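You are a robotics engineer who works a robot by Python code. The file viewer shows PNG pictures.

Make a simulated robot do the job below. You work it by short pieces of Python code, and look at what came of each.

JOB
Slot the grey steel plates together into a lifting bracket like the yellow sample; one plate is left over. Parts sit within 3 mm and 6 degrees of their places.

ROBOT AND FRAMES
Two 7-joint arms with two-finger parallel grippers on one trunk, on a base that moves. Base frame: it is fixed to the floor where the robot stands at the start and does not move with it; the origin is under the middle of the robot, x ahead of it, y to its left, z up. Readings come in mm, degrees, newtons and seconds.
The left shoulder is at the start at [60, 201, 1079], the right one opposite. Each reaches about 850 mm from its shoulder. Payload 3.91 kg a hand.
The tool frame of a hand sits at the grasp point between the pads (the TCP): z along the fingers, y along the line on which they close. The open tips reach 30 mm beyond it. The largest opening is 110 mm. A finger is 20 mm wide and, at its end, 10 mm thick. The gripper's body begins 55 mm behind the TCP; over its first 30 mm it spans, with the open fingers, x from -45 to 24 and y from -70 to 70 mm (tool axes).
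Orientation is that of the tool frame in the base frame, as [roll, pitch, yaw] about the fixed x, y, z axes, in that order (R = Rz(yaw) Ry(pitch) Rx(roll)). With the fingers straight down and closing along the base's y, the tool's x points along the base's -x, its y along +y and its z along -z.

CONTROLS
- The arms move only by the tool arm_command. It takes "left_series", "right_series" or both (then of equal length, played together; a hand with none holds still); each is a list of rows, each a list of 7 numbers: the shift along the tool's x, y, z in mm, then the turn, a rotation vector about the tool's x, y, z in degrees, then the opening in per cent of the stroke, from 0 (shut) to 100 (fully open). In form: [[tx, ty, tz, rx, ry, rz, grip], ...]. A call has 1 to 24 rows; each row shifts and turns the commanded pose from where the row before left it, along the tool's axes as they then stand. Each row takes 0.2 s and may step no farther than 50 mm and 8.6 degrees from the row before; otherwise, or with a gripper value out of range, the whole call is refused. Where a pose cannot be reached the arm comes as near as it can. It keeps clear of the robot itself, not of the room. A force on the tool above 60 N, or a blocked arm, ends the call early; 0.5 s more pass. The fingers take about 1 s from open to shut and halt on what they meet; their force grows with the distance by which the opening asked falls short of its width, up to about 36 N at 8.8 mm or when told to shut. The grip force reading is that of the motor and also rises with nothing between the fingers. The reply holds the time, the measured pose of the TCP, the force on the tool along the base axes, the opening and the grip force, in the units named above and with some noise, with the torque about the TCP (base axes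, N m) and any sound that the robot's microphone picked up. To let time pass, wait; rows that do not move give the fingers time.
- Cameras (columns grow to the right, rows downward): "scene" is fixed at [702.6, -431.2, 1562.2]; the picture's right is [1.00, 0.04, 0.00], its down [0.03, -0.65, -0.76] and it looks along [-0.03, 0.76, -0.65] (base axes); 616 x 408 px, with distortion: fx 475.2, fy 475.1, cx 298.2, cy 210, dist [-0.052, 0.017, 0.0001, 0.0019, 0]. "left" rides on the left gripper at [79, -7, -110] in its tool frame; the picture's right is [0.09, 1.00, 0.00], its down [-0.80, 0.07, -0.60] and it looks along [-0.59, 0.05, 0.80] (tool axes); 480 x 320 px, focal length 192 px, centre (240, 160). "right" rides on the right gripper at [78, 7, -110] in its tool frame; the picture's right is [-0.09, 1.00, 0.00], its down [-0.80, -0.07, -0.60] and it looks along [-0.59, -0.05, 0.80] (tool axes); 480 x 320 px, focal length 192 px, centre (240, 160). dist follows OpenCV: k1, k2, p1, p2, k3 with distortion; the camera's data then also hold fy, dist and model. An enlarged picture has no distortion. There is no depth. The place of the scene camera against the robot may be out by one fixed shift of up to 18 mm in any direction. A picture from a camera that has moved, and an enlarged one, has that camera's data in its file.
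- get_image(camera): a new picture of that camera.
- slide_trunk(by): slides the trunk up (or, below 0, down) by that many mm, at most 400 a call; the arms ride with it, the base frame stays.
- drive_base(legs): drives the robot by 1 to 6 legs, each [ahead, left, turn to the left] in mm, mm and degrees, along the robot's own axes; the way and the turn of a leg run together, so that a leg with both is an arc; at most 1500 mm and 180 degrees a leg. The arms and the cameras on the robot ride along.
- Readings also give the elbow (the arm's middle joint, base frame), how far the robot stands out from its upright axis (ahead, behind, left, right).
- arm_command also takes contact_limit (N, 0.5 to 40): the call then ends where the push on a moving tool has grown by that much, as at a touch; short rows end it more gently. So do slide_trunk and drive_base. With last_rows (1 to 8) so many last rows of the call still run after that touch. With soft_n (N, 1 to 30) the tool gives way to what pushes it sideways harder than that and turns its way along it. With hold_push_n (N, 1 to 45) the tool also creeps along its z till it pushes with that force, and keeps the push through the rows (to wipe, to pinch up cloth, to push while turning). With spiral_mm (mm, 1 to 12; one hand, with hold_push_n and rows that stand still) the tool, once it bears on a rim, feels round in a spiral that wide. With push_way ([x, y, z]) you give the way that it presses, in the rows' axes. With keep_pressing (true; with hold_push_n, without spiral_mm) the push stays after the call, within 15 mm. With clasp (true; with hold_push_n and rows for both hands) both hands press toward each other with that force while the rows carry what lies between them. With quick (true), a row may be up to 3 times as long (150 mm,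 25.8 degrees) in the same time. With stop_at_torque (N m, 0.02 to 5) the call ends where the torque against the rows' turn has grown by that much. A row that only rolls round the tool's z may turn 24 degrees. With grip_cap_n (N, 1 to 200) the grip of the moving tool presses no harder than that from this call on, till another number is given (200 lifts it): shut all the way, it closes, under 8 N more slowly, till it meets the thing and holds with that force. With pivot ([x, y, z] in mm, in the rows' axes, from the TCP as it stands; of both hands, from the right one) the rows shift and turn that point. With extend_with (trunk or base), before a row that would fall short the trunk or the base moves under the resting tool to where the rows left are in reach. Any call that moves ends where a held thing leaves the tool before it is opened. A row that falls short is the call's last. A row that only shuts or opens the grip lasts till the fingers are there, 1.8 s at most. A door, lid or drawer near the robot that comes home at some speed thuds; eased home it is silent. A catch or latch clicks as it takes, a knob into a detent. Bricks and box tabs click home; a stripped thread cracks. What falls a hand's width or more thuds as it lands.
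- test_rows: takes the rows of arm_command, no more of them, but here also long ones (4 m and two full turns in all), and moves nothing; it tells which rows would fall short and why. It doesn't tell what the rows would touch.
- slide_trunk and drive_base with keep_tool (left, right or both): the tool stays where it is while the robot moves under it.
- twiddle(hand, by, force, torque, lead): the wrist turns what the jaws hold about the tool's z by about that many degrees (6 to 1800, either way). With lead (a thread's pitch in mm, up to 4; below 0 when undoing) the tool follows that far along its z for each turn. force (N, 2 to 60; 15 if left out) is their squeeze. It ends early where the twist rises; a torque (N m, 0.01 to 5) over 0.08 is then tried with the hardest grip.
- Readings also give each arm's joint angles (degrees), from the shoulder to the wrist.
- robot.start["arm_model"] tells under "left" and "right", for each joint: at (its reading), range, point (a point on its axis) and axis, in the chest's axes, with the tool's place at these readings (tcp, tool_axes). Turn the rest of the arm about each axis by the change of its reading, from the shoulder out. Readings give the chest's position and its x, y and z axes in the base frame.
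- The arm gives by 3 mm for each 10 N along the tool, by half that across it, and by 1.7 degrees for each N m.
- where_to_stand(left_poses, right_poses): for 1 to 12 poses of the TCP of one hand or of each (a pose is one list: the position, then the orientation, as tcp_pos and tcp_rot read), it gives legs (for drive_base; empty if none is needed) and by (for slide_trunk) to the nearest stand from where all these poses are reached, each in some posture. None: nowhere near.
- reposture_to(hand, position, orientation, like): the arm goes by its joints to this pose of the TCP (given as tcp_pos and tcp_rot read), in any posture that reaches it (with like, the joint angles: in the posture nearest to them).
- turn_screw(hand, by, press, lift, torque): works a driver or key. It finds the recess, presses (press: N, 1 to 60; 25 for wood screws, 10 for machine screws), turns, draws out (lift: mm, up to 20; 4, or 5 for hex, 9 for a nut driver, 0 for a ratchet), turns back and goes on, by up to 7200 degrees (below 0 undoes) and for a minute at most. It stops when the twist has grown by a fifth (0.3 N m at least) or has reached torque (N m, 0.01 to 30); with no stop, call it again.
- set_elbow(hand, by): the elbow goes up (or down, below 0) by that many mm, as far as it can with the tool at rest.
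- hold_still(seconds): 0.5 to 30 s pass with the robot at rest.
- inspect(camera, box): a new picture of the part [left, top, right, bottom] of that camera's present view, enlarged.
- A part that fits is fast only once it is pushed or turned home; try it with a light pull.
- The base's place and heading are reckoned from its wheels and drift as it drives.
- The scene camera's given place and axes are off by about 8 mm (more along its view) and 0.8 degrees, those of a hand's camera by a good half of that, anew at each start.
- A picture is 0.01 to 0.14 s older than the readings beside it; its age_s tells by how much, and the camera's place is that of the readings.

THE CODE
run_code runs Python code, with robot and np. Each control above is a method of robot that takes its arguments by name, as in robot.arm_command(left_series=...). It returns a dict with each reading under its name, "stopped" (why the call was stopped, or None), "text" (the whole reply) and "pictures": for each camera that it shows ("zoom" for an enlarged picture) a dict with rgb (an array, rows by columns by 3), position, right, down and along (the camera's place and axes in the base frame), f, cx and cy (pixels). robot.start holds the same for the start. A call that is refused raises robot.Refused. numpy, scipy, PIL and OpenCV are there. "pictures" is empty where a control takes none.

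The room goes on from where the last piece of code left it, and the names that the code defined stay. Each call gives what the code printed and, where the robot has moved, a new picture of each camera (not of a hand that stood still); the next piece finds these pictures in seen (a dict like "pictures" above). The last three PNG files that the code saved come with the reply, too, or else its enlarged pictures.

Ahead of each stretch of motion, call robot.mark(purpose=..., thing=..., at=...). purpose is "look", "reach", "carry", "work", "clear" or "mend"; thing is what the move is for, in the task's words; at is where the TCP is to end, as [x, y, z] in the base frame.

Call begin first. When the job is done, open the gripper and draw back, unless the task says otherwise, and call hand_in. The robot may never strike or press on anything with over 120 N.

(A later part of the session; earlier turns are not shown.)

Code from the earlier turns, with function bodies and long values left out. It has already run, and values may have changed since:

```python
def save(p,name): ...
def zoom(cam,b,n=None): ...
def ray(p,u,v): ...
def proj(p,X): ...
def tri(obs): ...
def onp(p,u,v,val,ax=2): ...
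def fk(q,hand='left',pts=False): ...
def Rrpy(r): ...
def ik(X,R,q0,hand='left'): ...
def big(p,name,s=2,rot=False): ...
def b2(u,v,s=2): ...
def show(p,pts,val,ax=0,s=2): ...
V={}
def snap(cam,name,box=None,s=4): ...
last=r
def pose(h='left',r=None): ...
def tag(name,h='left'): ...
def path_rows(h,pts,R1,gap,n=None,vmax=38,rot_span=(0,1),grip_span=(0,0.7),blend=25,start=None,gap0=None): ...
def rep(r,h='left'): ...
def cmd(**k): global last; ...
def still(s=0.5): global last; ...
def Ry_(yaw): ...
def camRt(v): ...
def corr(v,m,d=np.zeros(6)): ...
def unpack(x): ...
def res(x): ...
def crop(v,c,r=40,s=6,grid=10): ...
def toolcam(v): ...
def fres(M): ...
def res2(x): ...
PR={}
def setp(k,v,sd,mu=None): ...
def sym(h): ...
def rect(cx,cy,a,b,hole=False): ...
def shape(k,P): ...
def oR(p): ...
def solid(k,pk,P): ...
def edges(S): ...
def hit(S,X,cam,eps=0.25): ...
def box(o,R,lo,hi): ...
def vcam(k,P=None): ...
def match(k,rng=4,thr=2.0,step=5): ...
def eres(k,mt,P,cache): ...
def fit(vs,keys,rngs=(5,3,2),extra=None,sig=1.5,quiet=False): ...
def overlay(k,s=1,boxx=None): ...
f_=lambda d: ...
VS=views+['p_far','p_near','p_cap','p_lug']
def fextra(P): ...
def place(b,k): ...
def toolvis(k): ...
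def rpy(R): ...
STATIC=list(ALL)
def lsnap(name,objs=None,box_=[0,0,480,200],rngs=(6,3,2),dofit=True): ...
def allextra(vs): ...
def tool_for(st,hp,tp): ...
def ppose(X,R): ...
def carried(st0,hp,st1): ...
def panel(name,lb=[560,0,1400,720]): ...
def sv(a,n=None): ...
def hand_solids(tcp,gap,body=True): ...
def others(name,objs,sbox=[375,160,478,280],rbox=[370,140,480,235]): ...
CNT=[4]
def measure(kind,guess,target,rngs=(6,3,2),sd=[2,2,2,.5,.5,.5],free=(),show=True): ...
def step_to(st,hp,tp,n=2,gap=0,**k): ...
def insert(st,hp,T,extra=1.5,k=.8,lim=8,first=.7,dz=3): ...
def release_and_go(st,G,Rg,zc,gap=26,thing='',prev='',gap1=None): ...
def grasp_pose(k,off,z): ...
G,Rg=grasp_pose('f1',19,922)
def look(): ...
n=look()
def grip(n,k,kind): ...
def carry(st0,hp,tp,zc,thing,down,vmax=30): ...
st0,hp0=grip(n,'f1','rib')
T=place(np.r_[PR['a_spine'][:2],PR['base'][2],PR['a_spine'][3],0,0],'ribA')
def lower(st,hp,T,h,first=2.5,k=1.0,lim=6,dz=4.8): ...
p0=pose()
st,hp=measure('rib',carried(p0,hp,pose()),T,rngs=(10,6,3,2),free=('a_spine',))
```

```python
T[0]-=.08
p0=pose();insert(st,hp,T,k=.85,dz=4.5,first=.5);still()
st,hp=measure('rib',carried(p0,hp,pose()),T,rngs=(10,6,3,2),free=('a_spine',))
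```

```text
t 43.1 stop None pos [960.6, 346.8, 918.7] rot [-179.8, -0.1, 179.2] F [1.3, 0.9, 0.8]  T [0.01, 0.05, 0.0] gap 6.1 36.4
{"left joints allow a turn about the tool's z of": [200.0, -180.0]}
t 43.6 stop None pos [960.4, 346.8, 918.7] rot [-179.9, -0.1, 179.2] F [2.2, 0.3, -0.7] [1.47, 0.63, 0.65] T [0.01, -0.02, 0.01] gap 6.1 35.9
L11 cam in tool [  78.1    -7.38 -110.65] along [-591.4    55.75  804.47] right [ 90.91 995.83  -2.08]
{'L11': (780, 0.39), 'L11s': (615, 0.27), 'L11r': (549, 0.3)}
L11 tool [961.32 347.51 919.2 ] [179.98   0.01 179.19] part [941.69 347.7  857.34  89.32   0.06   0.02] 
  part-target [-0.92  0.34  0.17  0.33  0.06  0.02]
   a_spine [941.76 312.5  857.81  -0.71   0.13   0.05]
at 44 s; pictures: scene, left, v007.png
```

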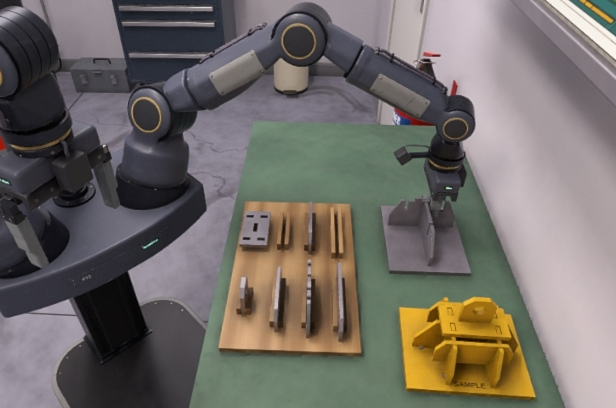

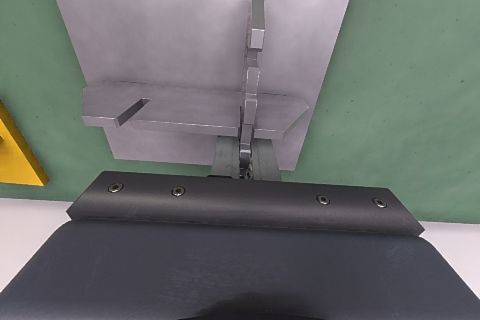

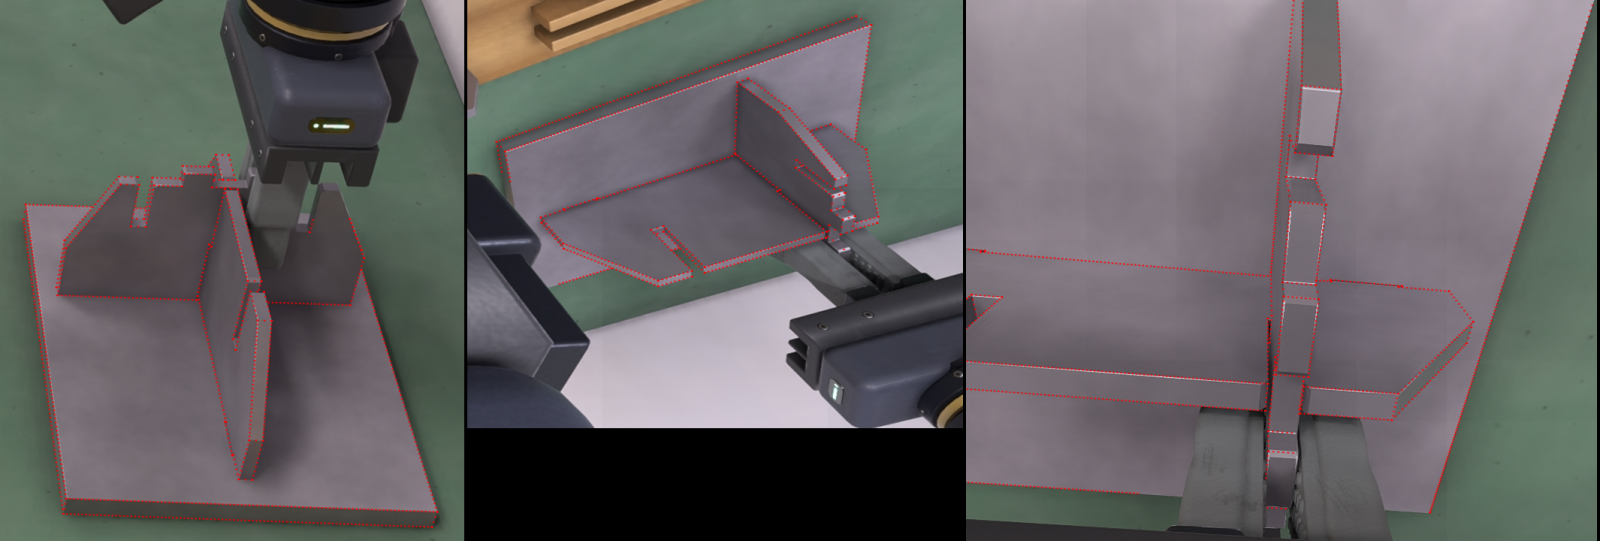

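```python
setp('a_ribA',hp,[1,1,.3,1,.2,1]);STATIC.append(('rib','a_ribA'))
G,Rg=grasp_pose('n2',19,921)
release_and_go((st[0]-[0.2,0,1],st[1]),G,Rg,1005,thing='grey steel plate (second rib)',prev='grey steel plate (first rib)')
n=look();print(G,rpy(Rg))
others('A2',STATIC);fit(['A2s','A2r'],['d_A2r','a_spine','a_ribA'],(4,2))
```

```text
t 44.8 stop None pos [960.8, 346.5, 918.5] rot [-179.9, -0.2, 179.2] F [1.0, 0.3, -0.4] [-0.39, 0.33, -0.34] T [0.01, 0.0, -0.02] gap 25.7 0.1
{"left joints allow a turn about the tool's z of": [200.0, -180.0]}
24 every row is in reach
t 50.6 stop None pos [701.6, 100.2, 921.3] rot [-180.0, 0.1, 89.9] F [-0.2, 0.3, -0.6]  T [-0.01, -0.01, -0.01] gap 25.7 0.0
{"left joints allow a turn about the tool's z of": [170.0, -250.0]}
t 51.1 stop None pos [701.6, 100.2, 921.3] rot [-180.0, 0.1, 89.9] F [-0.4, -0.1, 0.5] [-0.18, 0.09, 0.26] T [-0.02, 0.02, 0.01] gap 25.7 0.1
L12 cam in tool [  78.     -7.34 -110.04] along [-590.2    52.33  805.53] right [ 87.74 996.15  -0.45]
{'L12': (817, 0.48)}
d_L12 [ 0.64  0.42 -0.07 -0.02 -0.21 -0.  ] [0.07 0.1  0.06 0.05 0.03 0.02]
tool by vision [702.27 100.15 920.9 ] [179.83   0.03  89.86] reading [701.6 100.2 921.3] [180.    0.1  89.9]
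[702.3  100.58 921.  ] [180.     0.    89.81]
{'A2s': (741, 0.25), 'A2r': (297, 0.26)}
d_A2r [ 0.18 -0.24  0.56  0.03 -0.01  0.04] [0.46 0.46 0.46 0.05 0.04 0.05]
a_spine [941.78 312.5  857.5   -0.75   0.01   0.08] [0.13 0.22 0.2  0.06 0.1  0.1 ]
a_ribA [941.88 347.78 857.38  89.4    0.09   0.01] [0.09 0.2  0.16 0.1  0.09 0.11]
at 51 s; pictures: scene, left, v008.png
```

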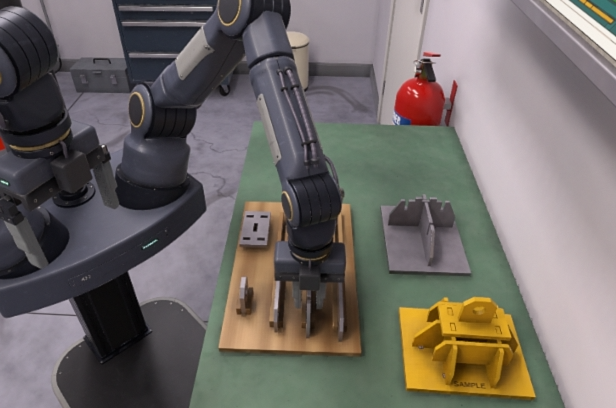

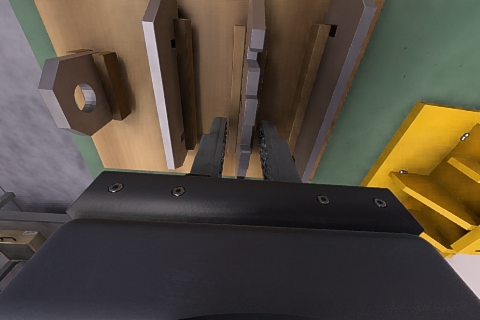

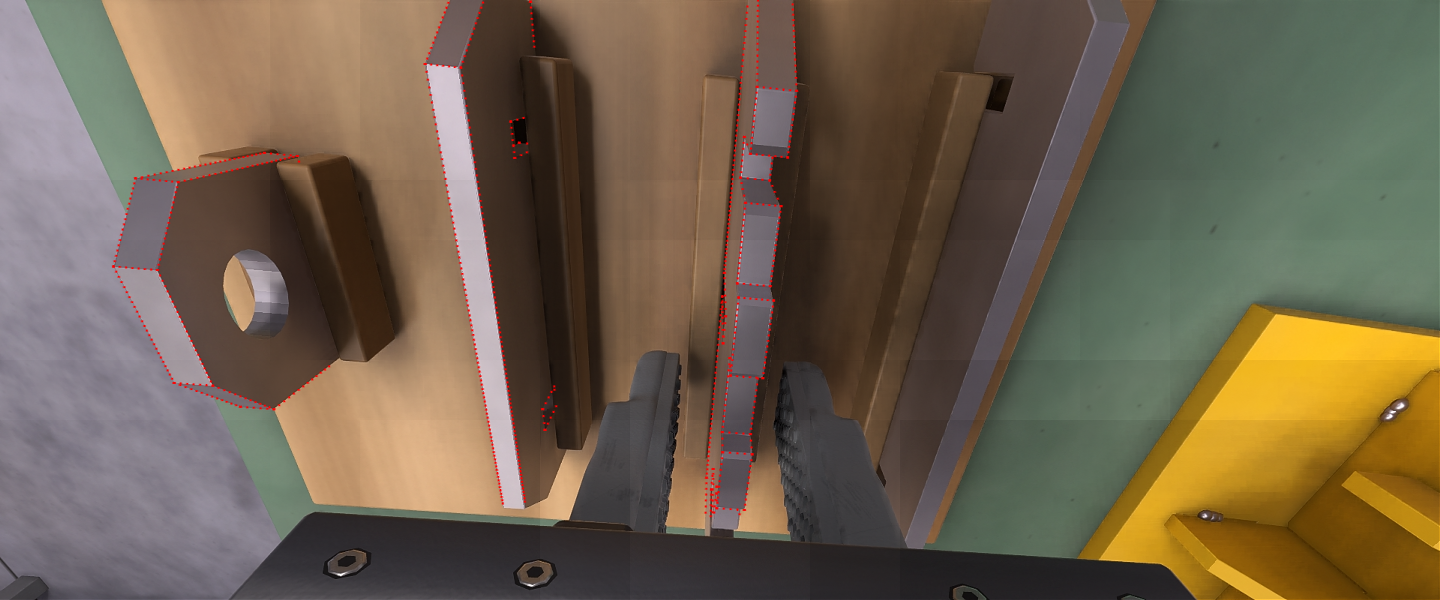

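```python
VS.append(n)
st0,hp0=grip(n,'n2','rib')
assert 4.5<last['left_finger_gap']<7
T=place(np.r_[PR['a_spine'][:2],PR['base'][2],PR['a_spine'][3],0,0],'ribB');print(T)
carry(st0,hp0,T+[0,0,74.5,0,0,0],1025,'grey steel plate (second rib)',74.5)
st,hp=measure('rib',carried(st0,hp0,pose()),T,rngs=(10,6,3,2),free=('a_spine',))
```

```text
dx 0.025355673459827966
t 52.3 stop None pos [701.3, 100.4, 921.6] rot [-180.0, 0.0, 89.9] F [-0.3, 0.8, 0.6] [0.3, 0.26, 0.13] T [-0.06, 0.0, -0.01] gap 6.1 35.6
{"left joints allow a turn about the tool's z of": [170.0, -250.0]}
t 52.8 stop None pos [701.3, 100.3, 921.6] rot [-180.0, 0.0, 89.9] F [-0.1, 1.3, 0.9] [0.47, 1.57, 0.24] T [-0.02, -0.02, 0.0] gap 6.1 35.8
L13 cam in tool [  77.99   -7.34 -110.  ] along [-590.71   51.73  805.2 ] right [ 87.84 996.15   0.5 ]
{'L13': (386, 0.27)}
d_L13 [ 0.93  0.53 -0.21 -0.04 -0.1   0.02] [0.15 0.18 0.16 0.07 0.07 0.03]
tool by vision [701.98 100.25 921.06] [180.    -0.02  89.89] reading [701.3 100.3 921.6] [180.    0.   89.9]
{'L13': (737, 0.48)}
hL13 [702.   119.39 859.23  -0.2    0.03  -0.  ] [0.07 0.11 0.12 0.05 0.08 0.05]
[941.32 277.5  857.16  89.25   0.     0.  ]
[960.43 277.3  993.5 ] [180.     0.01 179.33]
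19 every row is in reach 29.92276608010126 7.991331074762086
t 57.8 stop None pos [960.6, 276.4, 992.3] rot [-179.8, -0.1, 178.9] F [-0.1, -0.8, -3.6]  T [0.03, -0.09, 0.0] gap 6.1 36.2
{"left joints allow a turn about the tool's z of": [200.0, -170.0]}
t 58.3 stop None pos [961.1, 276.2, 992.2] rot [-179.8, -0.2, 179.3] F [0.8, 0.5, -3.5] [-0.11, 0.14, -4.36] T [-0.01, -0.08, -0.01] gap 6.1 35.9
L14 cam in tool [  78.6    -7.94 -110.3 ] along [-591.54   53.3   804.46] right [ 88.97 996.09  -0.57]
{'L14': (1044, 0.29), 'L14s': (708, 0.26), 'L14r': (806, 0.25)}
L14 tool [962.67 276.77 992.32] [-179.79   -0.15  179.35] part [943.36 276.7  930.9   89.37   0.06   0.23] 
  part-target [ 2.04 -0.8  73.74  0.12  0.06  0.23]
   a_spine [941.69 312.47 857.6   -0.66   0.04   0.14]
at 58 s; pictures: scene, left, v009.png
```

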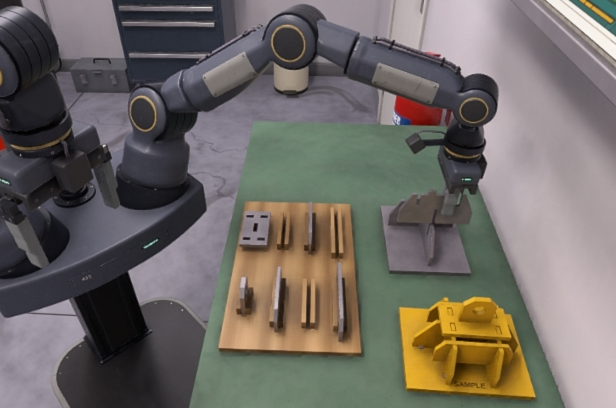

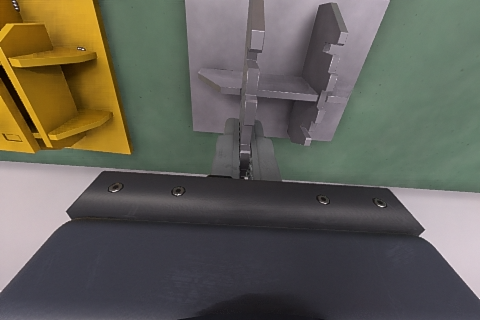

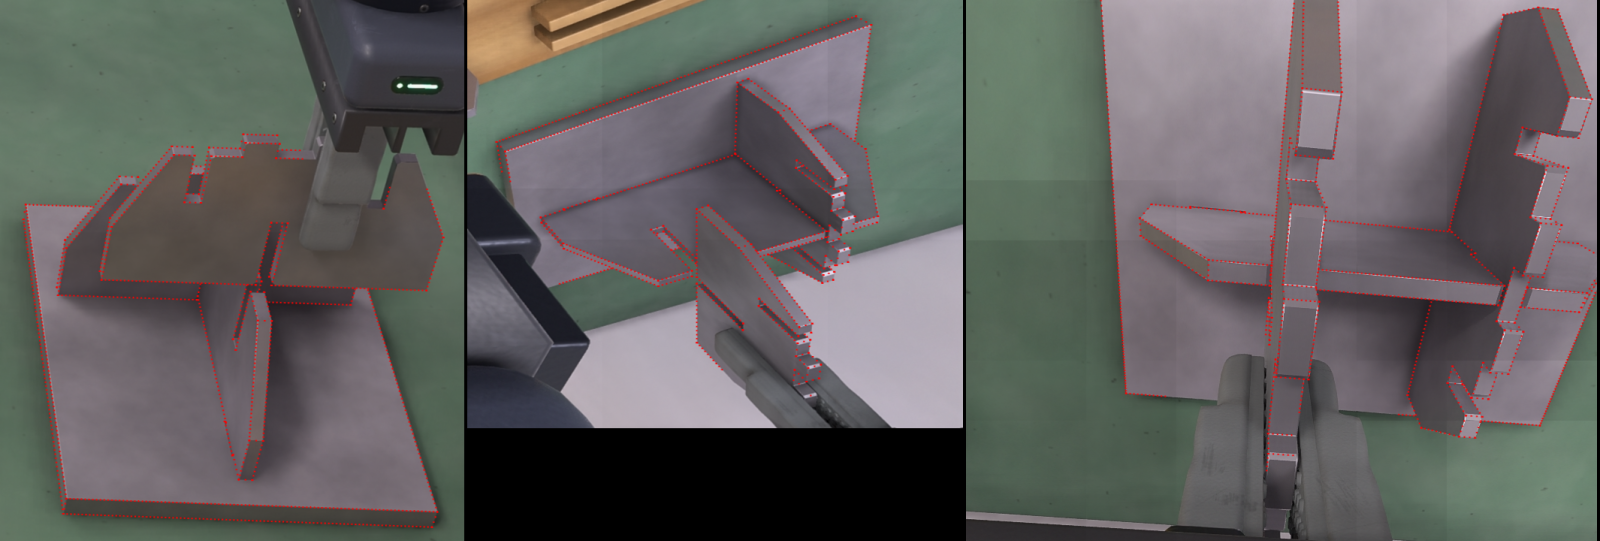

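```python
p0=pose();lower(st,hp,T,38,first=1.5,k=.75);still()
st,hp=measure('rib',carried(p0,hp,pose()),T,rngs=(10,6,3,2),free=('a_spine',))
```

```text
t 60.7 stop None pos [960.4, 278.6, 955.6] rot [180.0, -0.2, 179.1] F [0.3, -0.2, -4.0]  T [0.0, -0.08, -0.03] gap 6.1 35.8
{"left joints allow a turn about the tool's z of": [200.0, -170.0]}
t 61.2 stop None pos [960.3, 278.4, 956.0] rot [180.0, -0.2, 179.1] F [0.2, 1.5, -4.5] [0.16, 0.04, -4.03] T [-0.03, -0.08, 0.0] gap 6.1 35.9
L15 cam in tool [  78.38   -7.63 -110.33] along [-593.05   53.18  803.33] right [ 87.96 996.14  -1.09]
{'L15': (1161, 0.32), 'L15s': (769, 0.26), 'L15r': (742, 0.26)}
L15 tool [960.64 278.53 956.75] [179.96  -0.17 179.06] part [941.31 278.84 895.27  89.2    0.11   0.  ] 
  part-target [-0.01  1.34 38.11 -0.05  0.11  0.  ]
   a_spine [941.69 312.6  857.7   -0.67  -0.01   0.14]
at 61 s; pictures: scene, left, v010.png
```

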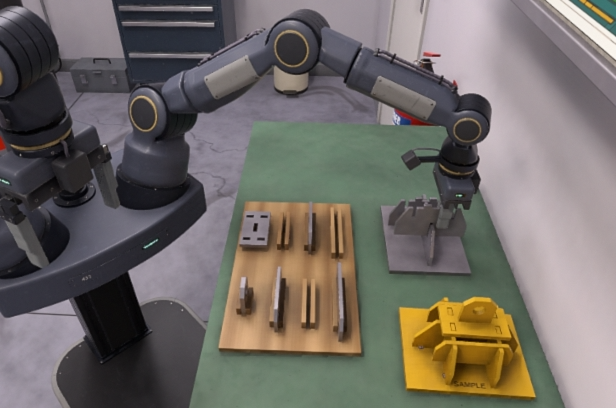

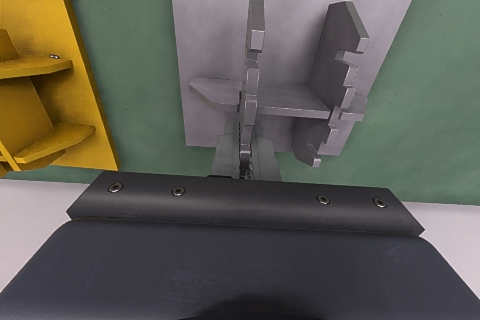

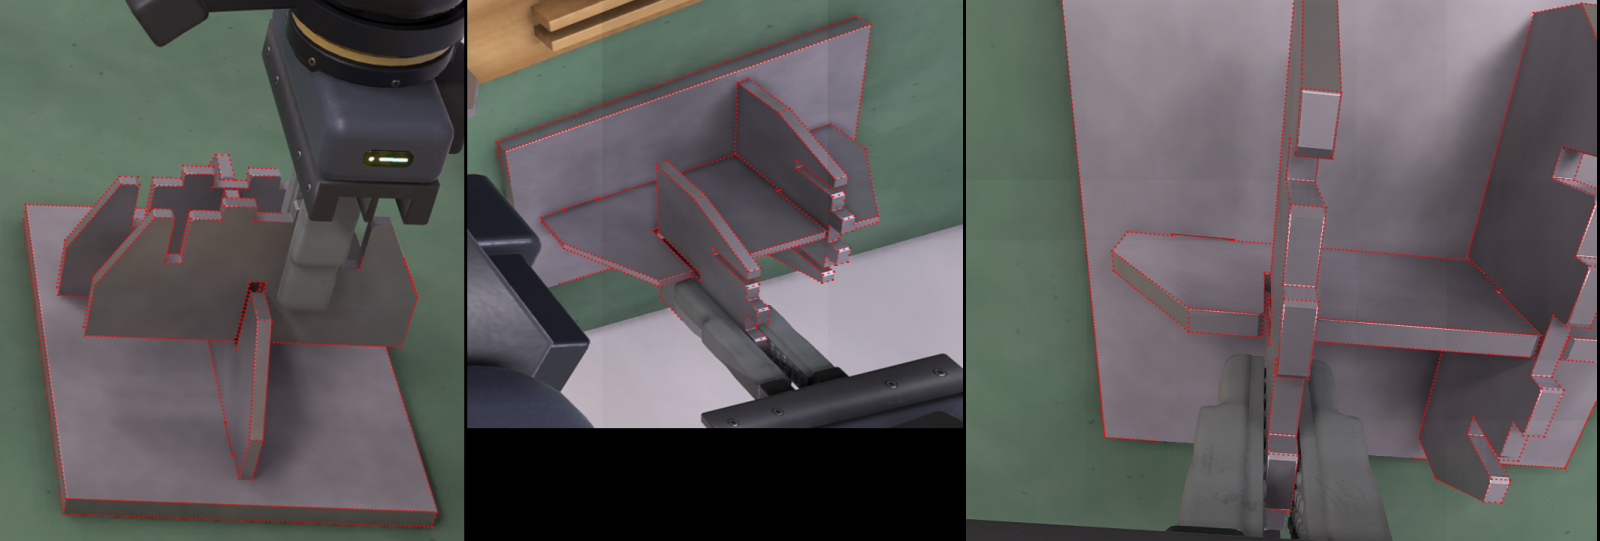

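```python
T[1]+=.1
p0=pose();insert(st,hp,T,k=1.0,dz=4.5,first=.4);still()
st,hp=measure('rib',carried(p0,hp,pose()),T,rngs=(10,6,3,2),free=('a_spine','a_ribA'))
```

```text
t 64.0 stop None pos [959.1, 275.6, 919.3] rot [180.0, -0.1, 179.1] F [-1.4, 1.1, 1.0]  T [0.03, 0.01, -0.03] gap 6.1 35.2
{"left joints allow a turn about the tool's z of": [200.0, -170.0]}
t 64.5 stop None pos [959.1, 275.5, 919.3] rot [180.0, -0.1, 179.1] F [-0.3, 1.5, 1.9] [-0.21, 0.4, 1.27] T [0.01, 0.04, -0.02] gap 6.1 36.1
L16 cam in tool [  77.82   -5.12 -110.56] along [-592.51   55.29  803.67] right [ 88.96 996.03  -3.04]
{'L16': (1156, 0.49), 'L16s': (622, 0.28), 'L16r': (711, 0.28)}
L16 tool [959.97 276.7  918.7 ] [179.91  -0.08 179.04] part [940.9  277.04 857.56  89.2   -0.15  -0.1 ] 
  part-target [-0.42 -0.56  0.4  -0.04 -0.15 -0.1 ]
   a_spine [941.63 312.37 857.63  -0.78   0.05   0.16]
   a_ribA [941.92 347.69 857.32  89.37   0.11  -0.  ]
at 64 s; pictures: scene, left, v011.png
```

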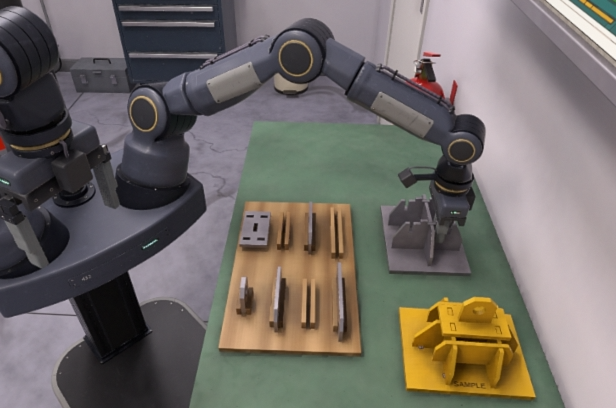

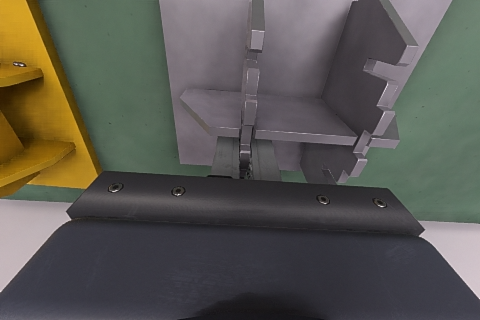

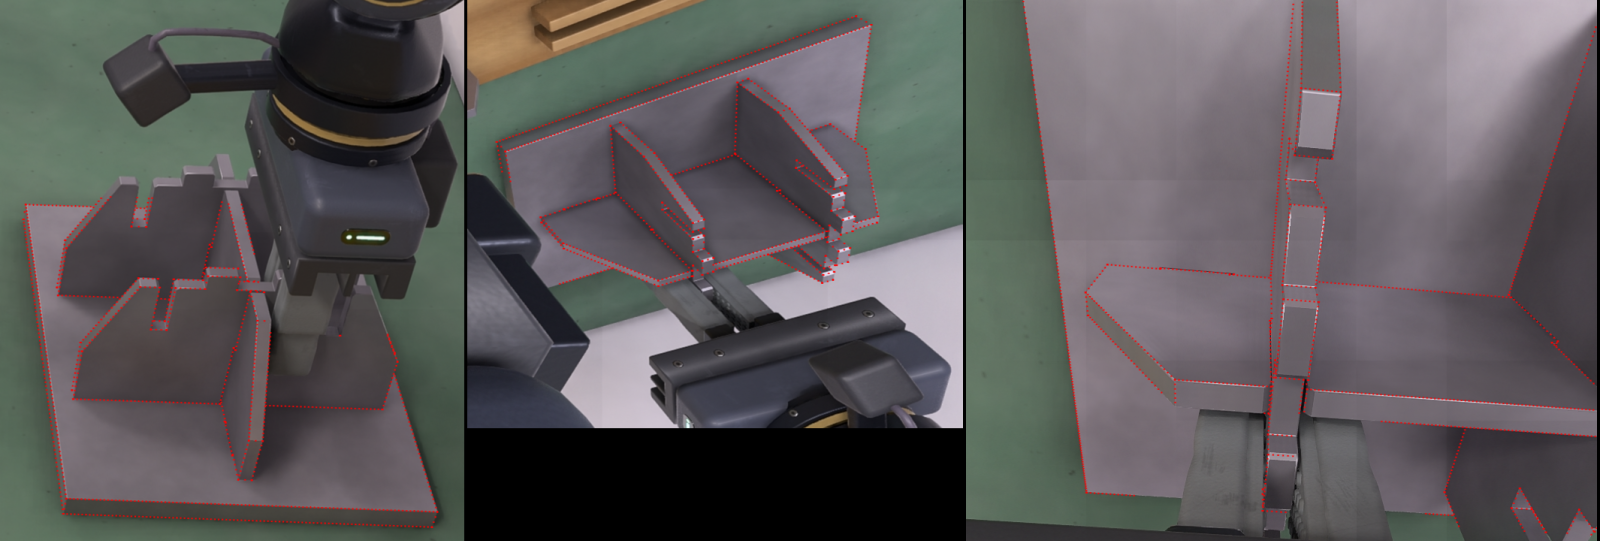

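```python
cmd(left_series=[[0,0.6,-1.0,0,0,0,0]]);still()
st,hp=measure('rib',hp+[0,.4,0,0,0,0],T,rngs=(4,3,2),free=('a_spine','a_ribA'),show=False);sv(overlay('L%ds'%CNT[0]))
```

```text
t 64.8 stop None pos [959.2, 275.5, 919.3] rot [180.0, -0.1, 179.1] F [-1.4, 0.0, -0.3]  T [-0.04, -0.22, -0.02] gap 6.1 36.3
{"left joints allow a turn about the tool's z of": [200.0, -170.0]}
t 65.3 stop None pos [959.3, 276.0, 919.3] rot [180.0, -0.1, 179.1] F [1.4, -0.9, -0.4] [-0.62, -0.38, 0.68] T [-0.04, 0.17, 0.04] gap 6.1 36.1
L17 cam in tool [  78.21   -5.63 -108.96] along [-592.75   52.39  803.77] right [ 85.96 996.27  -1.55]
{'L17': (1184, 0.47), 'L17s': (635, 0.27), 'L17r': (724, 0.26)}
L17 tool [960.17 277.21 918.73] [179.97  -0.05 179.  ] part [941.04 277.45 857.47  89.12  -0.01   0.02] 
  part-target [-0.28 -0.15  0.31 -0.13 -0.01  0.02]
   a_spine [941.62 312.38 857.65  -0.78   0.06   0.14]
   a_ribA [941.92 347.71 857.34  89.38   0.07  -0.02]
at 65 s; pictures: scene, v012.png
```

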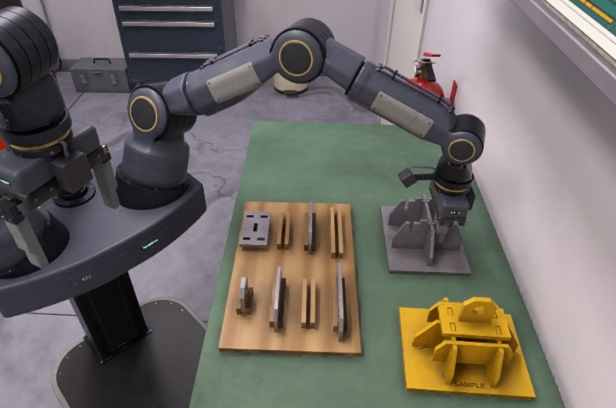

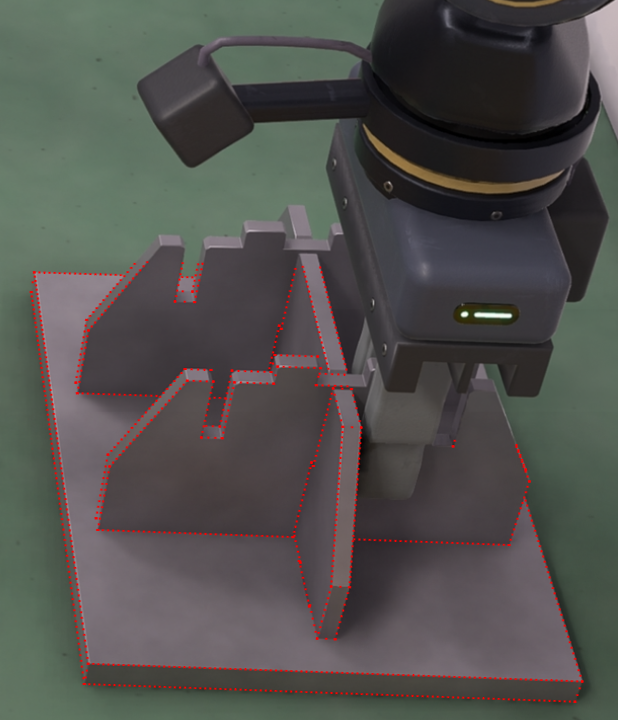

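```python
rt=tri([(vcam('L7'),1247,129),(vcam('L1'),777,188),(vcam('p_far'),*b2(612,252))]);print('rail top',rt)
ZT=max(916,rt[0][2]+35)
setp('a_ribB',hp,[1,1,.3,1,.2,1]);STATIC.append(('rib','a_ribB'))
G,Rg=grasp_pose('f2',1,ZT)
release_and_go((st[0]-[0,0,.5],st[1]),G,Rg,1000,gap=24,thing='grey steel plate (first tie)',prev='grey steel plate (second rib)')
n=look();print(G,rpy(Rg))
others('A3',STATIC);fit(['A3s','A3r'],['d_A3r','a_spine','a_ribA','a_ribB'],(4,2))
```

```text
rail top (array([690.67, 359.58, 873.34]), [2.9, 0.6, 2.4])
t 66.7 stop None pos [960.2, 276.4, 918.0] rot [179.9, -0.1, 179.1] F [0.1, 0.5, 0.4] [-0.44, -0.28, -0.91] T [0.01, -0.01, 0.03] gap 24.1 0.0
{"left joints allow a turn about the tool's z of": [200.0, -170.0]}
24 every row is in reach
t 71.9 stop None pos [702.4, 306.6, 916.1] rot [180.0, 0.0, 90.2] F [0.1, 0.0, 0.2]  T [0.04, 0.04, 0.02] gap 24.1 0.0
{"left joints allow a turn about the tool's z of": [150.0, -290.0]}
t 72.4 stop None pos [702.3, 306.5, 916.3] rot [180.0, 0.0, 90.2] F [-0.2, -0.1, 1.3] [0.14, 0.09, -0.4] T [-0.01, -0.02, 0.0] gap 24.1 0.1
L18 cam in tool [  79.32   -6.32 -109.3 ] along [-591.98   50.73  804.3 ] right [ 85.32 996.4   -0.1 ]
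{'L18': (944, 0.29)}
d_L18 [-1.07  0.31  0.34 -0.05 -0.05 -0.02] [0.05 0.11 0.06 0.04 0.01 0.01]
tool by vision [701.74 307.37 915.73] [180.     0.08  90.01] reading [702.3 306.5 916.3] [180.    0.   90.2]
[703.01 308.8  916.  ] [180.     0.    89.81]
{'A3s': (1062, 0.27), 'A3r': (628, 0.28)}
d_A3r [ 0.14 -0.24  0.6   0.03 -0.01  0.04] [0.42 0.44 0.45 0.05 0.04 0.04]
a_spine [941.79 312.49 857.62  -0.81   0.01   0.01] [0.16 0.18 0.15 0.07 0.11 0.13]
a_ribA [941.87 347.73 857.39  89.49   0.13   0.02] [0.1  0.2  0.15 0.1  0.09 0.13]
a_ribB [941.58 277.59 857.38  89.24   0.08   0.08] [0.09 0.16 0.14 0.07 0.08 0.1 ]
at 72 s; pictures: scene, left, v013.png
```

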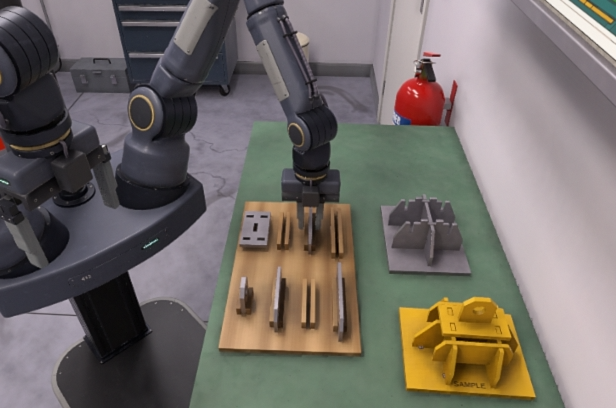

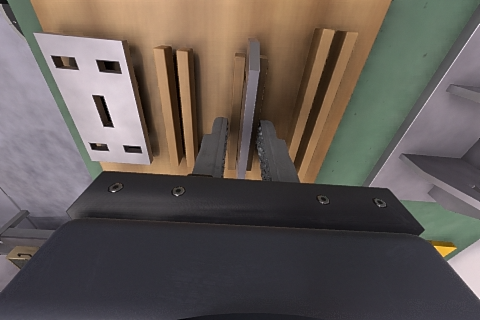

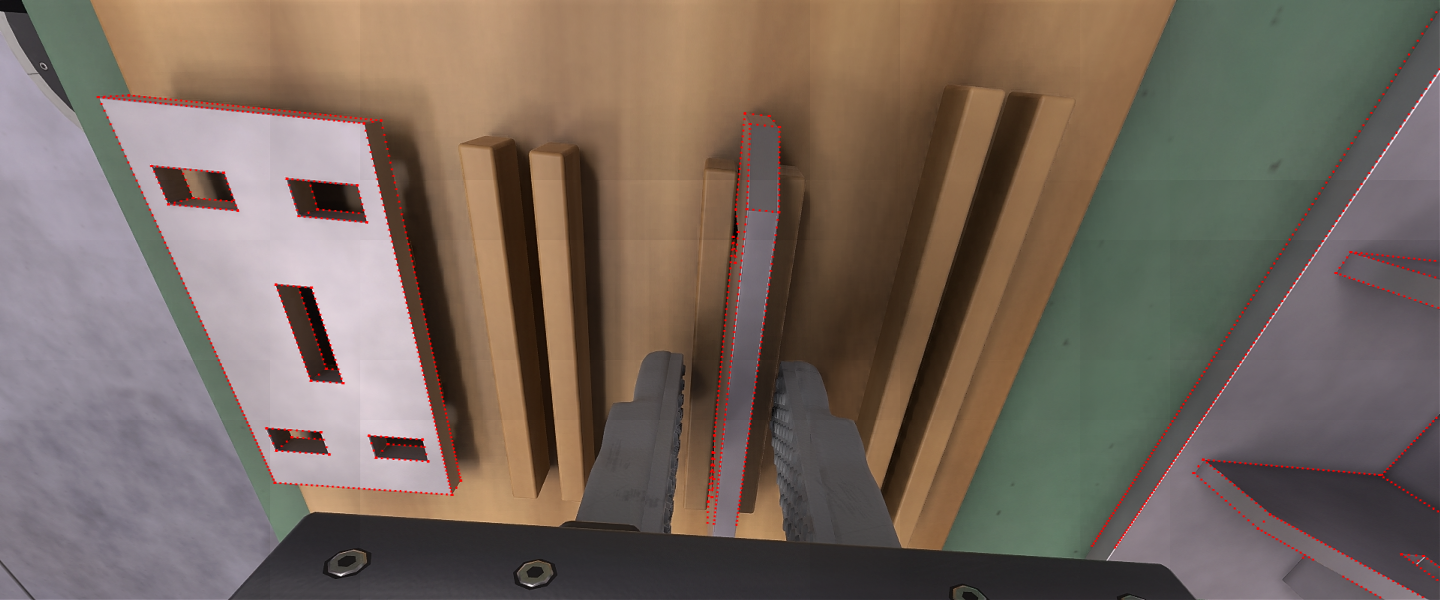

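```python
VS.append(n)
def tie_target(sg):
    a,b=[PR[k][:3]+oR(PR[k])@[0,-38*sg,57] for k in('a_ribA','a_ribB')];m=(a+b)/2;d=a-b
    print('slot spacing',np.linalg.norm(d));return np.array([m[0],m[1],877.5,np.degrees(np.arctan2(-d[0],d[1])),0,0])
st0,hp0=grip(n,'f2','tie')
assert 4.5<last['left_finger_gap']<7
T=tie_target(1);print(T);assert T[0]>970
carry(st0,hp0,T+[0,0,54.5,0,0,0],1022,'grey steel plate (first tie)',54.5)
st,hp=measure('tie',carried(st0,hp0,pose()),T,rngs=(10,6,3,2))
```

```text
dx 1.263465320467566
t 73.1 stop None pos [702.3, 308.5, 915.6] rot [180.0, 0.0, 90.2] F [0.5, 0.9, 2.3]  T [0.0, -0.01, -0.05] gap 5.8 36.1
{"left joints allow a turn about the tool's z of": [150.0, -290.0]}
t 73.6 stop None pos [702.3, 308.5, 915.6] rot [180.0, 0.0, 90.1] F [0.6, 1.1, 3.3] [0.44, 0.84, 2.63] T [0.04, -0.01, -0.05] gap 5.8 36.0
L19 cam in tool [  77.51   -5.16 -110.3 ] along [-591.29   51.27  804.8 ] right [ 86.16 996.35  -0.1 ]
{'L19': (690, 0.28)}
d_L19 [-1.11  0.88  0.32 -0.11 -0.   -0.01] [0.13 0.12 0.08 0.05 0.03 0.01]
tool by vision [702.84 308.1  916.03] [-179.95    0.09   89.96] reading [702.3 308.5 915.6] [180.    0.   90.1]
{'L19': (839, 0.25)}
hL19 [702.85 309.7  859.39  -0.04   0.04  -0.03] [0.09 0.07 0.19 0.1  0.08 0.08]
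slot spacing 70.25256783610531
[979.83 312.28 877.5   -0.28   0.     0.  ]
[979.84 310.72 988.65] [-179.93    0.13   89.72]
18 every row is in reach 29.11417421431245 0.022625360016421438
t 77.7 stop None pos [979.9, 310.7, 987.9] rot [180.0, 0.1, 90.2] F [0.5, 0.1, -2.6]  T [-0.01, -0.01, 0.02] gap 5.8 36.0
{"left joints allow a turn about the tool's z of": [100.0, -260.0]}
t 78.2 stop None pos [979.5, 310.5, 988.0] rot [-179.9, 0.0, 90.2] F [-0.2, -1.0, -3.0] [-0.28, 0.19, -2.31] T [0.01, 0.04, 0.0] gap 5.8 36.5
L20 cam in tool [  79.22   -5.22 -110.69] along [-593.08   52.33  803.41] right [ 86.32 996.31  -1.24]
{'L20': (976, 0.44), 'L20s': (1063, 0.25), 'L20r': (1001, 0.26)}
L20 tool [980.67 311.52 988.43] [-179.75    0.19   90.02] part [980.39 313.07 931.89   0.02  -0.03   0.18] 
  part-target [ 0.56  0.78 54.39  0.3  -0.03  0.18]
at 78 s; pictures: scene, left, v014.png
```

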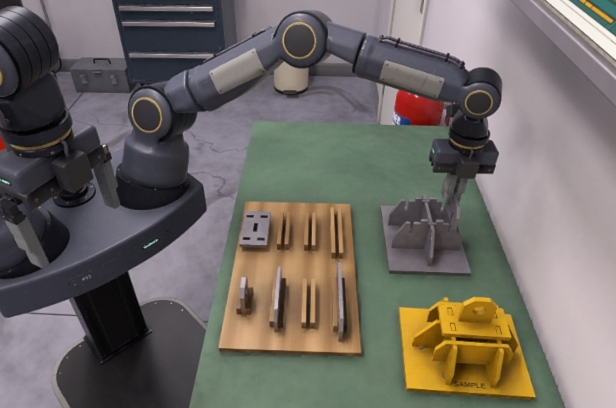

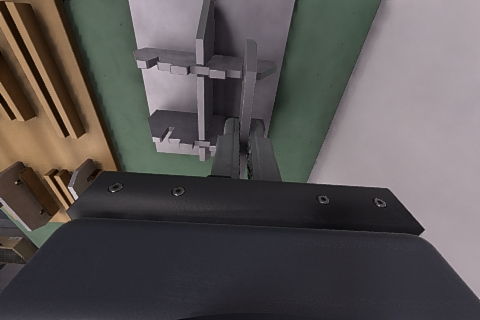

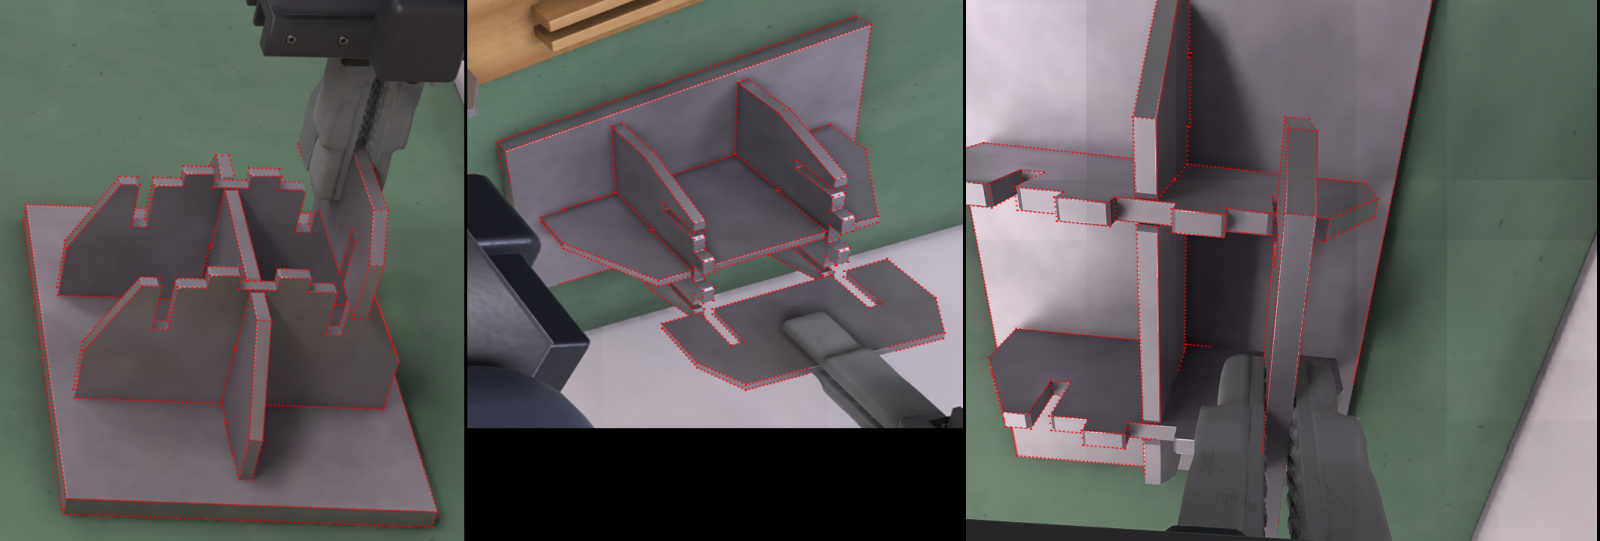

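```python
p0=pose();lower(st,hp,T,28,first=1.8,k=.8);still()
st,hp=measure('tie',carried(p0,hp,pose()),T,rngs=(10,6,3,2),free=('a_ribA','a_ribB'))
```

```text
t 80.1 stop None pos [979.1, 310.0, 963.1] rot [179.8, 0.1, 89.6] F [-1.0, -0.4, -1.9]  T [-0.02, 0.07, -0.02] gap 5.8 36.2
{"left joints allow a turn about the tool's z of": [110.0, -260.0]}
t 80.6 stop None pos [979.1, 309.9, 963.4] rot [179.8, 0.1, 89.5] F [-0.7, -0.2, -2.9] [-0.79, 0.16, -2.43] T [0.04, 0.05, -0.01] gap 5.8 35.9
L21 cam in tool [  78.56   -5.91 -108.76] along [-590.44   52.16  805.42] right [ 87.59 996.18  -0.28]
{'L21': (993, 0.29), 'L21s': (995, 0.26), 'L21r': (867, 0.27)}
L21 tool [980.42 311.01 961.85] [-179.96    0.07   89.46] part [980.34 312.66 905.26  -0.54   0.08  -0.  ] 
  part-target [ 0.51  0.38 27.76 -0.27  0.08 -0.  ]
   a_ribA [942.11 347.84 857.41  89.35   0.05  -0.1 ]
   a_ribB [941.75 277.61 857.46  89.18   0.01   0.04]
at 81 s; pictures: scene, left, v015.png
```

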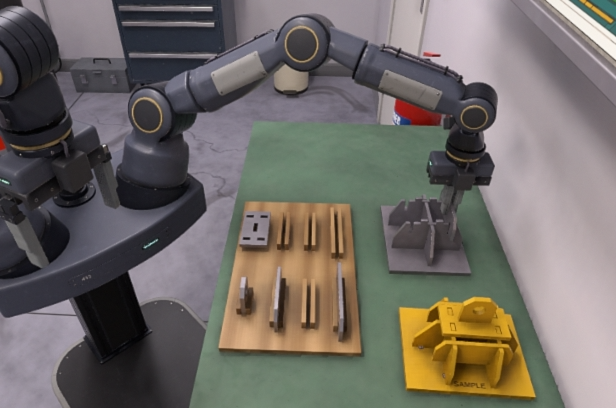

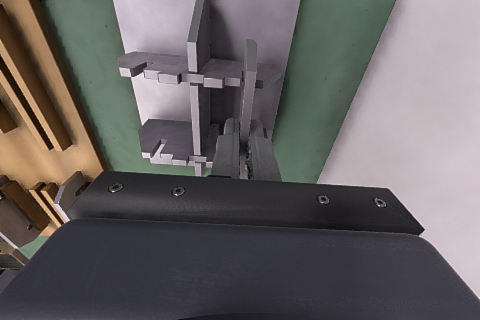

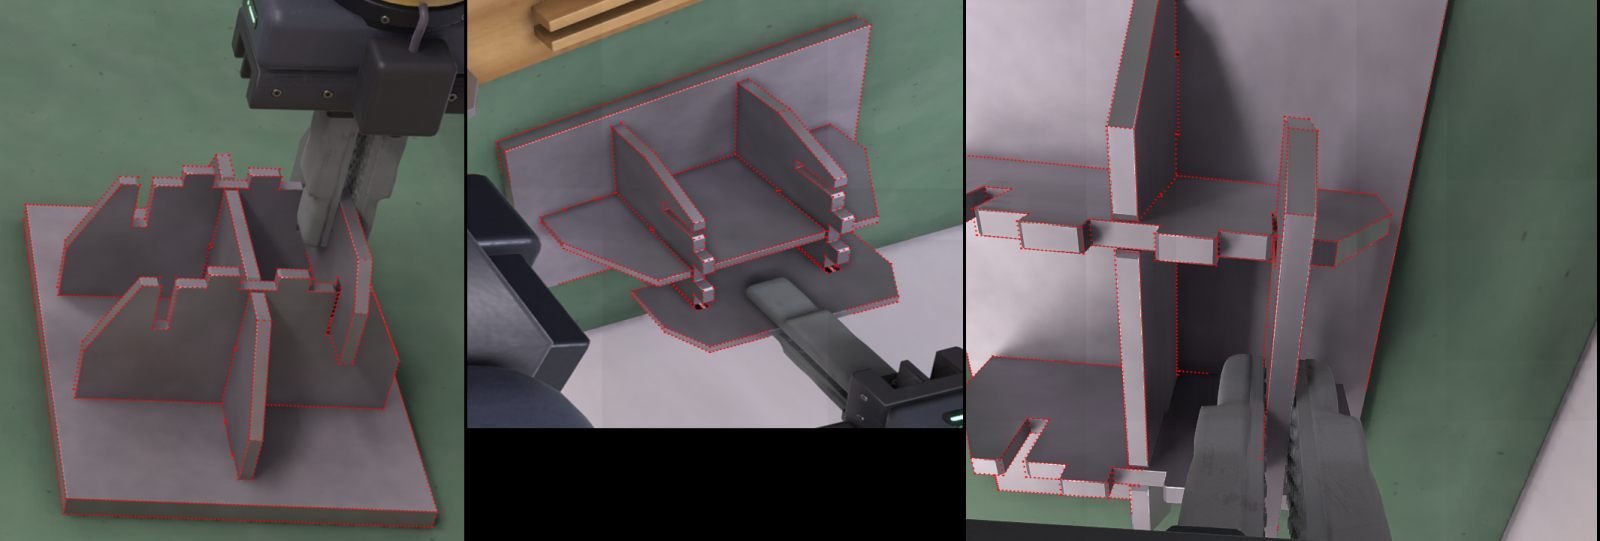

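```python
T=tie_target(1);print(T)
p0=pose();insert(st,hp,T,k=.9,dz=4.5,first=.4);still()
st,hp=measure('tie',carried(p0,hp,pose()),T,rngs=(10,6,3,2),free=('a_ribA','a_ribB'))
```

```text
slot spacing 70.20074563685664
[979.95 312.2  877.5   -0.33   0.     0.  ]
t 82.7 stop None pos [979.2, 309.1, 935.5] rot [179.8, 0.2, 89.5] F [0.0, -1.1, -1.0]  T [0.05, -0.01, -0.01] gap 5.8 36.1
{"left joints allow a turn about the tool's z of": [110.0, -260.0]}
t 83.2 stop None pos [979.2, 309.2, 935.5] rot [179.8, 0.1, 89.6] F [0.0, 0.2, -0.2] [0.13, -0.11, 0.08] T [-0.02, 0.0, 0.0] gap 5.8 35.8
L22 cam in tool [  79.67   -6.38 -107.56] along [-591.03   52.03  804.92] right [ 87.15 996.22  -0.37]
{'L22': (952, 0.28), 'L22s': (953, 0.27), 'L22r': (818, 0.26)}
L22 tool [979.98 310.5  933.94] [179.99   0.15  89.51] part [979.97 312.11 877.38  -0.43   0.03  -0.02] 
  part-target [ 0.02 -0.09 -0.12 -0.11  0.03 -0.02]
   a_ribA [942.12 347.77 857.36  89.37   0.12  -0.06]
   a_ribB [941.66 277.63 857.48  89.25  -0.01   0.03]
at 83 s; pictures: scene, left, v016.png
```

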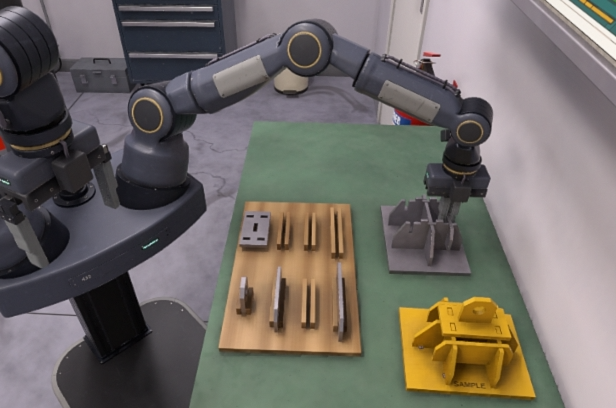

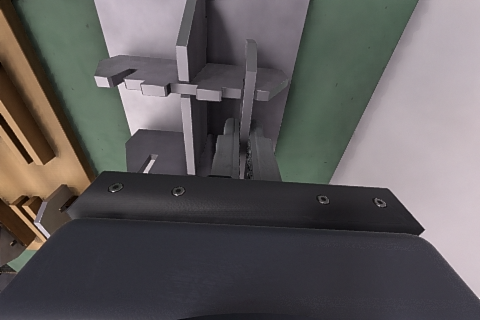

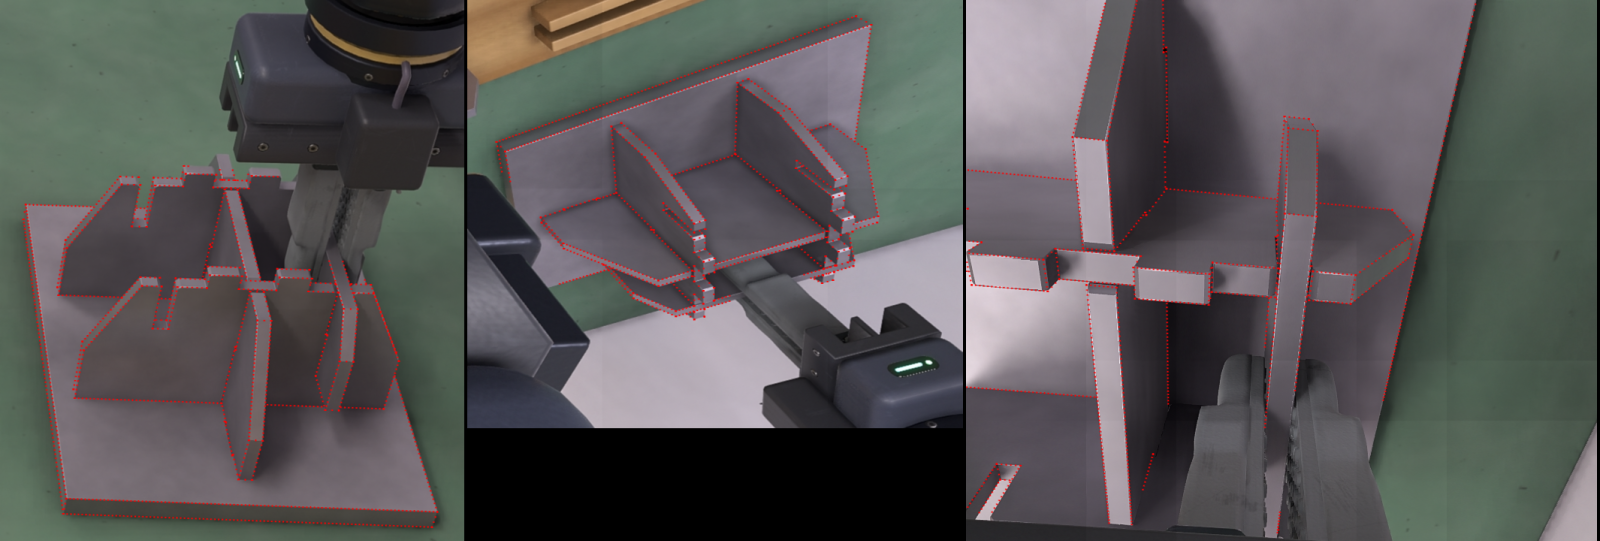

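```python
setp('a_tieA',hp,[1,1,.5,1,.3,1]);STATIC.append(('tie','a_tieA'))
G,Rg=grasp_pose('n1',1,915)
release_and_go((st[0]-[0,0,.7],st[1]),G,Rg,1002,gap=21,thing='grey steel plate (second tie)',prev='grey steel plate (first tie)')
n=look();print(G,rpy(Rg))
others('A4',STATIC);fit(['A4s','A4r'],['d_A4r','a_spine','a_ribA','a_ribB','a_tieA'],(4,2))
```

```text
t 84.0 stop None pos [978.3, 309.5, 932.3] rot [179.9, 0.1, 89.6] F [-0.1, 0.6, -0.1] [0.26, -0.45, 0.65] T [-0.02, -0.02, 0.01] gap 20.8 0.1
{"left joints allow a turn about the tool's z of": [110.0, -260.0]}
23 every row is in reach
t 89.8 stop None pos [648.6, 117.4, 914.6] rot [179.7, 0.0, 90.1] F [0.3, 0.4, 0.1]  T [-0.05, -0.01, 0.01] gap 20.8 0.0
{"left joints allow a turn about the tool's z of": [180.0, -260.0]}
t 90.3 stop None pos [648.5, 117.6, 914.7] rot [179.7, 0.0, 90.1] F [-0.3, -0.4, 0.6] [-0.05, 0.37, 0.14] T [0.01, 0.02, 0.0] gap 20.8 0.0
L23 cam in tool [  77.82   -8.09 -109.84] along [-591.     52.75  804.89] right [ 88.96 995.97   0.01]
{'L23': (425, 0.24)}
d_L23 [ 0.57 -0.08 -0.49 -0.07 -0.1  -0.06] [0.12 0.17 0.1  0.08 0.05 0.03]
tool by vision [648.13 116.66 913.8 ] [179.66   0.04  90.08] reading [648.5 117.6 914.7] [179.7   0.   90.1]
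[647.31 118.75 915.  ] [-180.      0.     89.86]
{'A4s': (1133, 0.26), 'A4r': (18, 0.3)}
d_A4r [ 0.17 -0.24  0.56  0.02 -0.01  0.05] [0.48 0.48 0.48 0.07 0.06 0.06]
a_spine [941.82 312.55 857.52  -0.8    0.03   0.01] [0.19 0.41 0.28 0.07 0.16 0.15]
a_ribA [941.97 347.74 857.38  89.5    0.14   0.05] [0.15 0.38 0.26 0.16 0.1  0.22]
a_ribB [941.58 277.51 857.49  89.24   0.02   0.1 ] [0.14 0.3  0.27 0.12 0.09 0.14]
a_tieA [980.05 312.18 877.43  -0.47   0.05  -0.18] [0.23 0.53 0.43 0.09 0.19 0.19]
at 90 s; pictures: scene, left, v017.png
```

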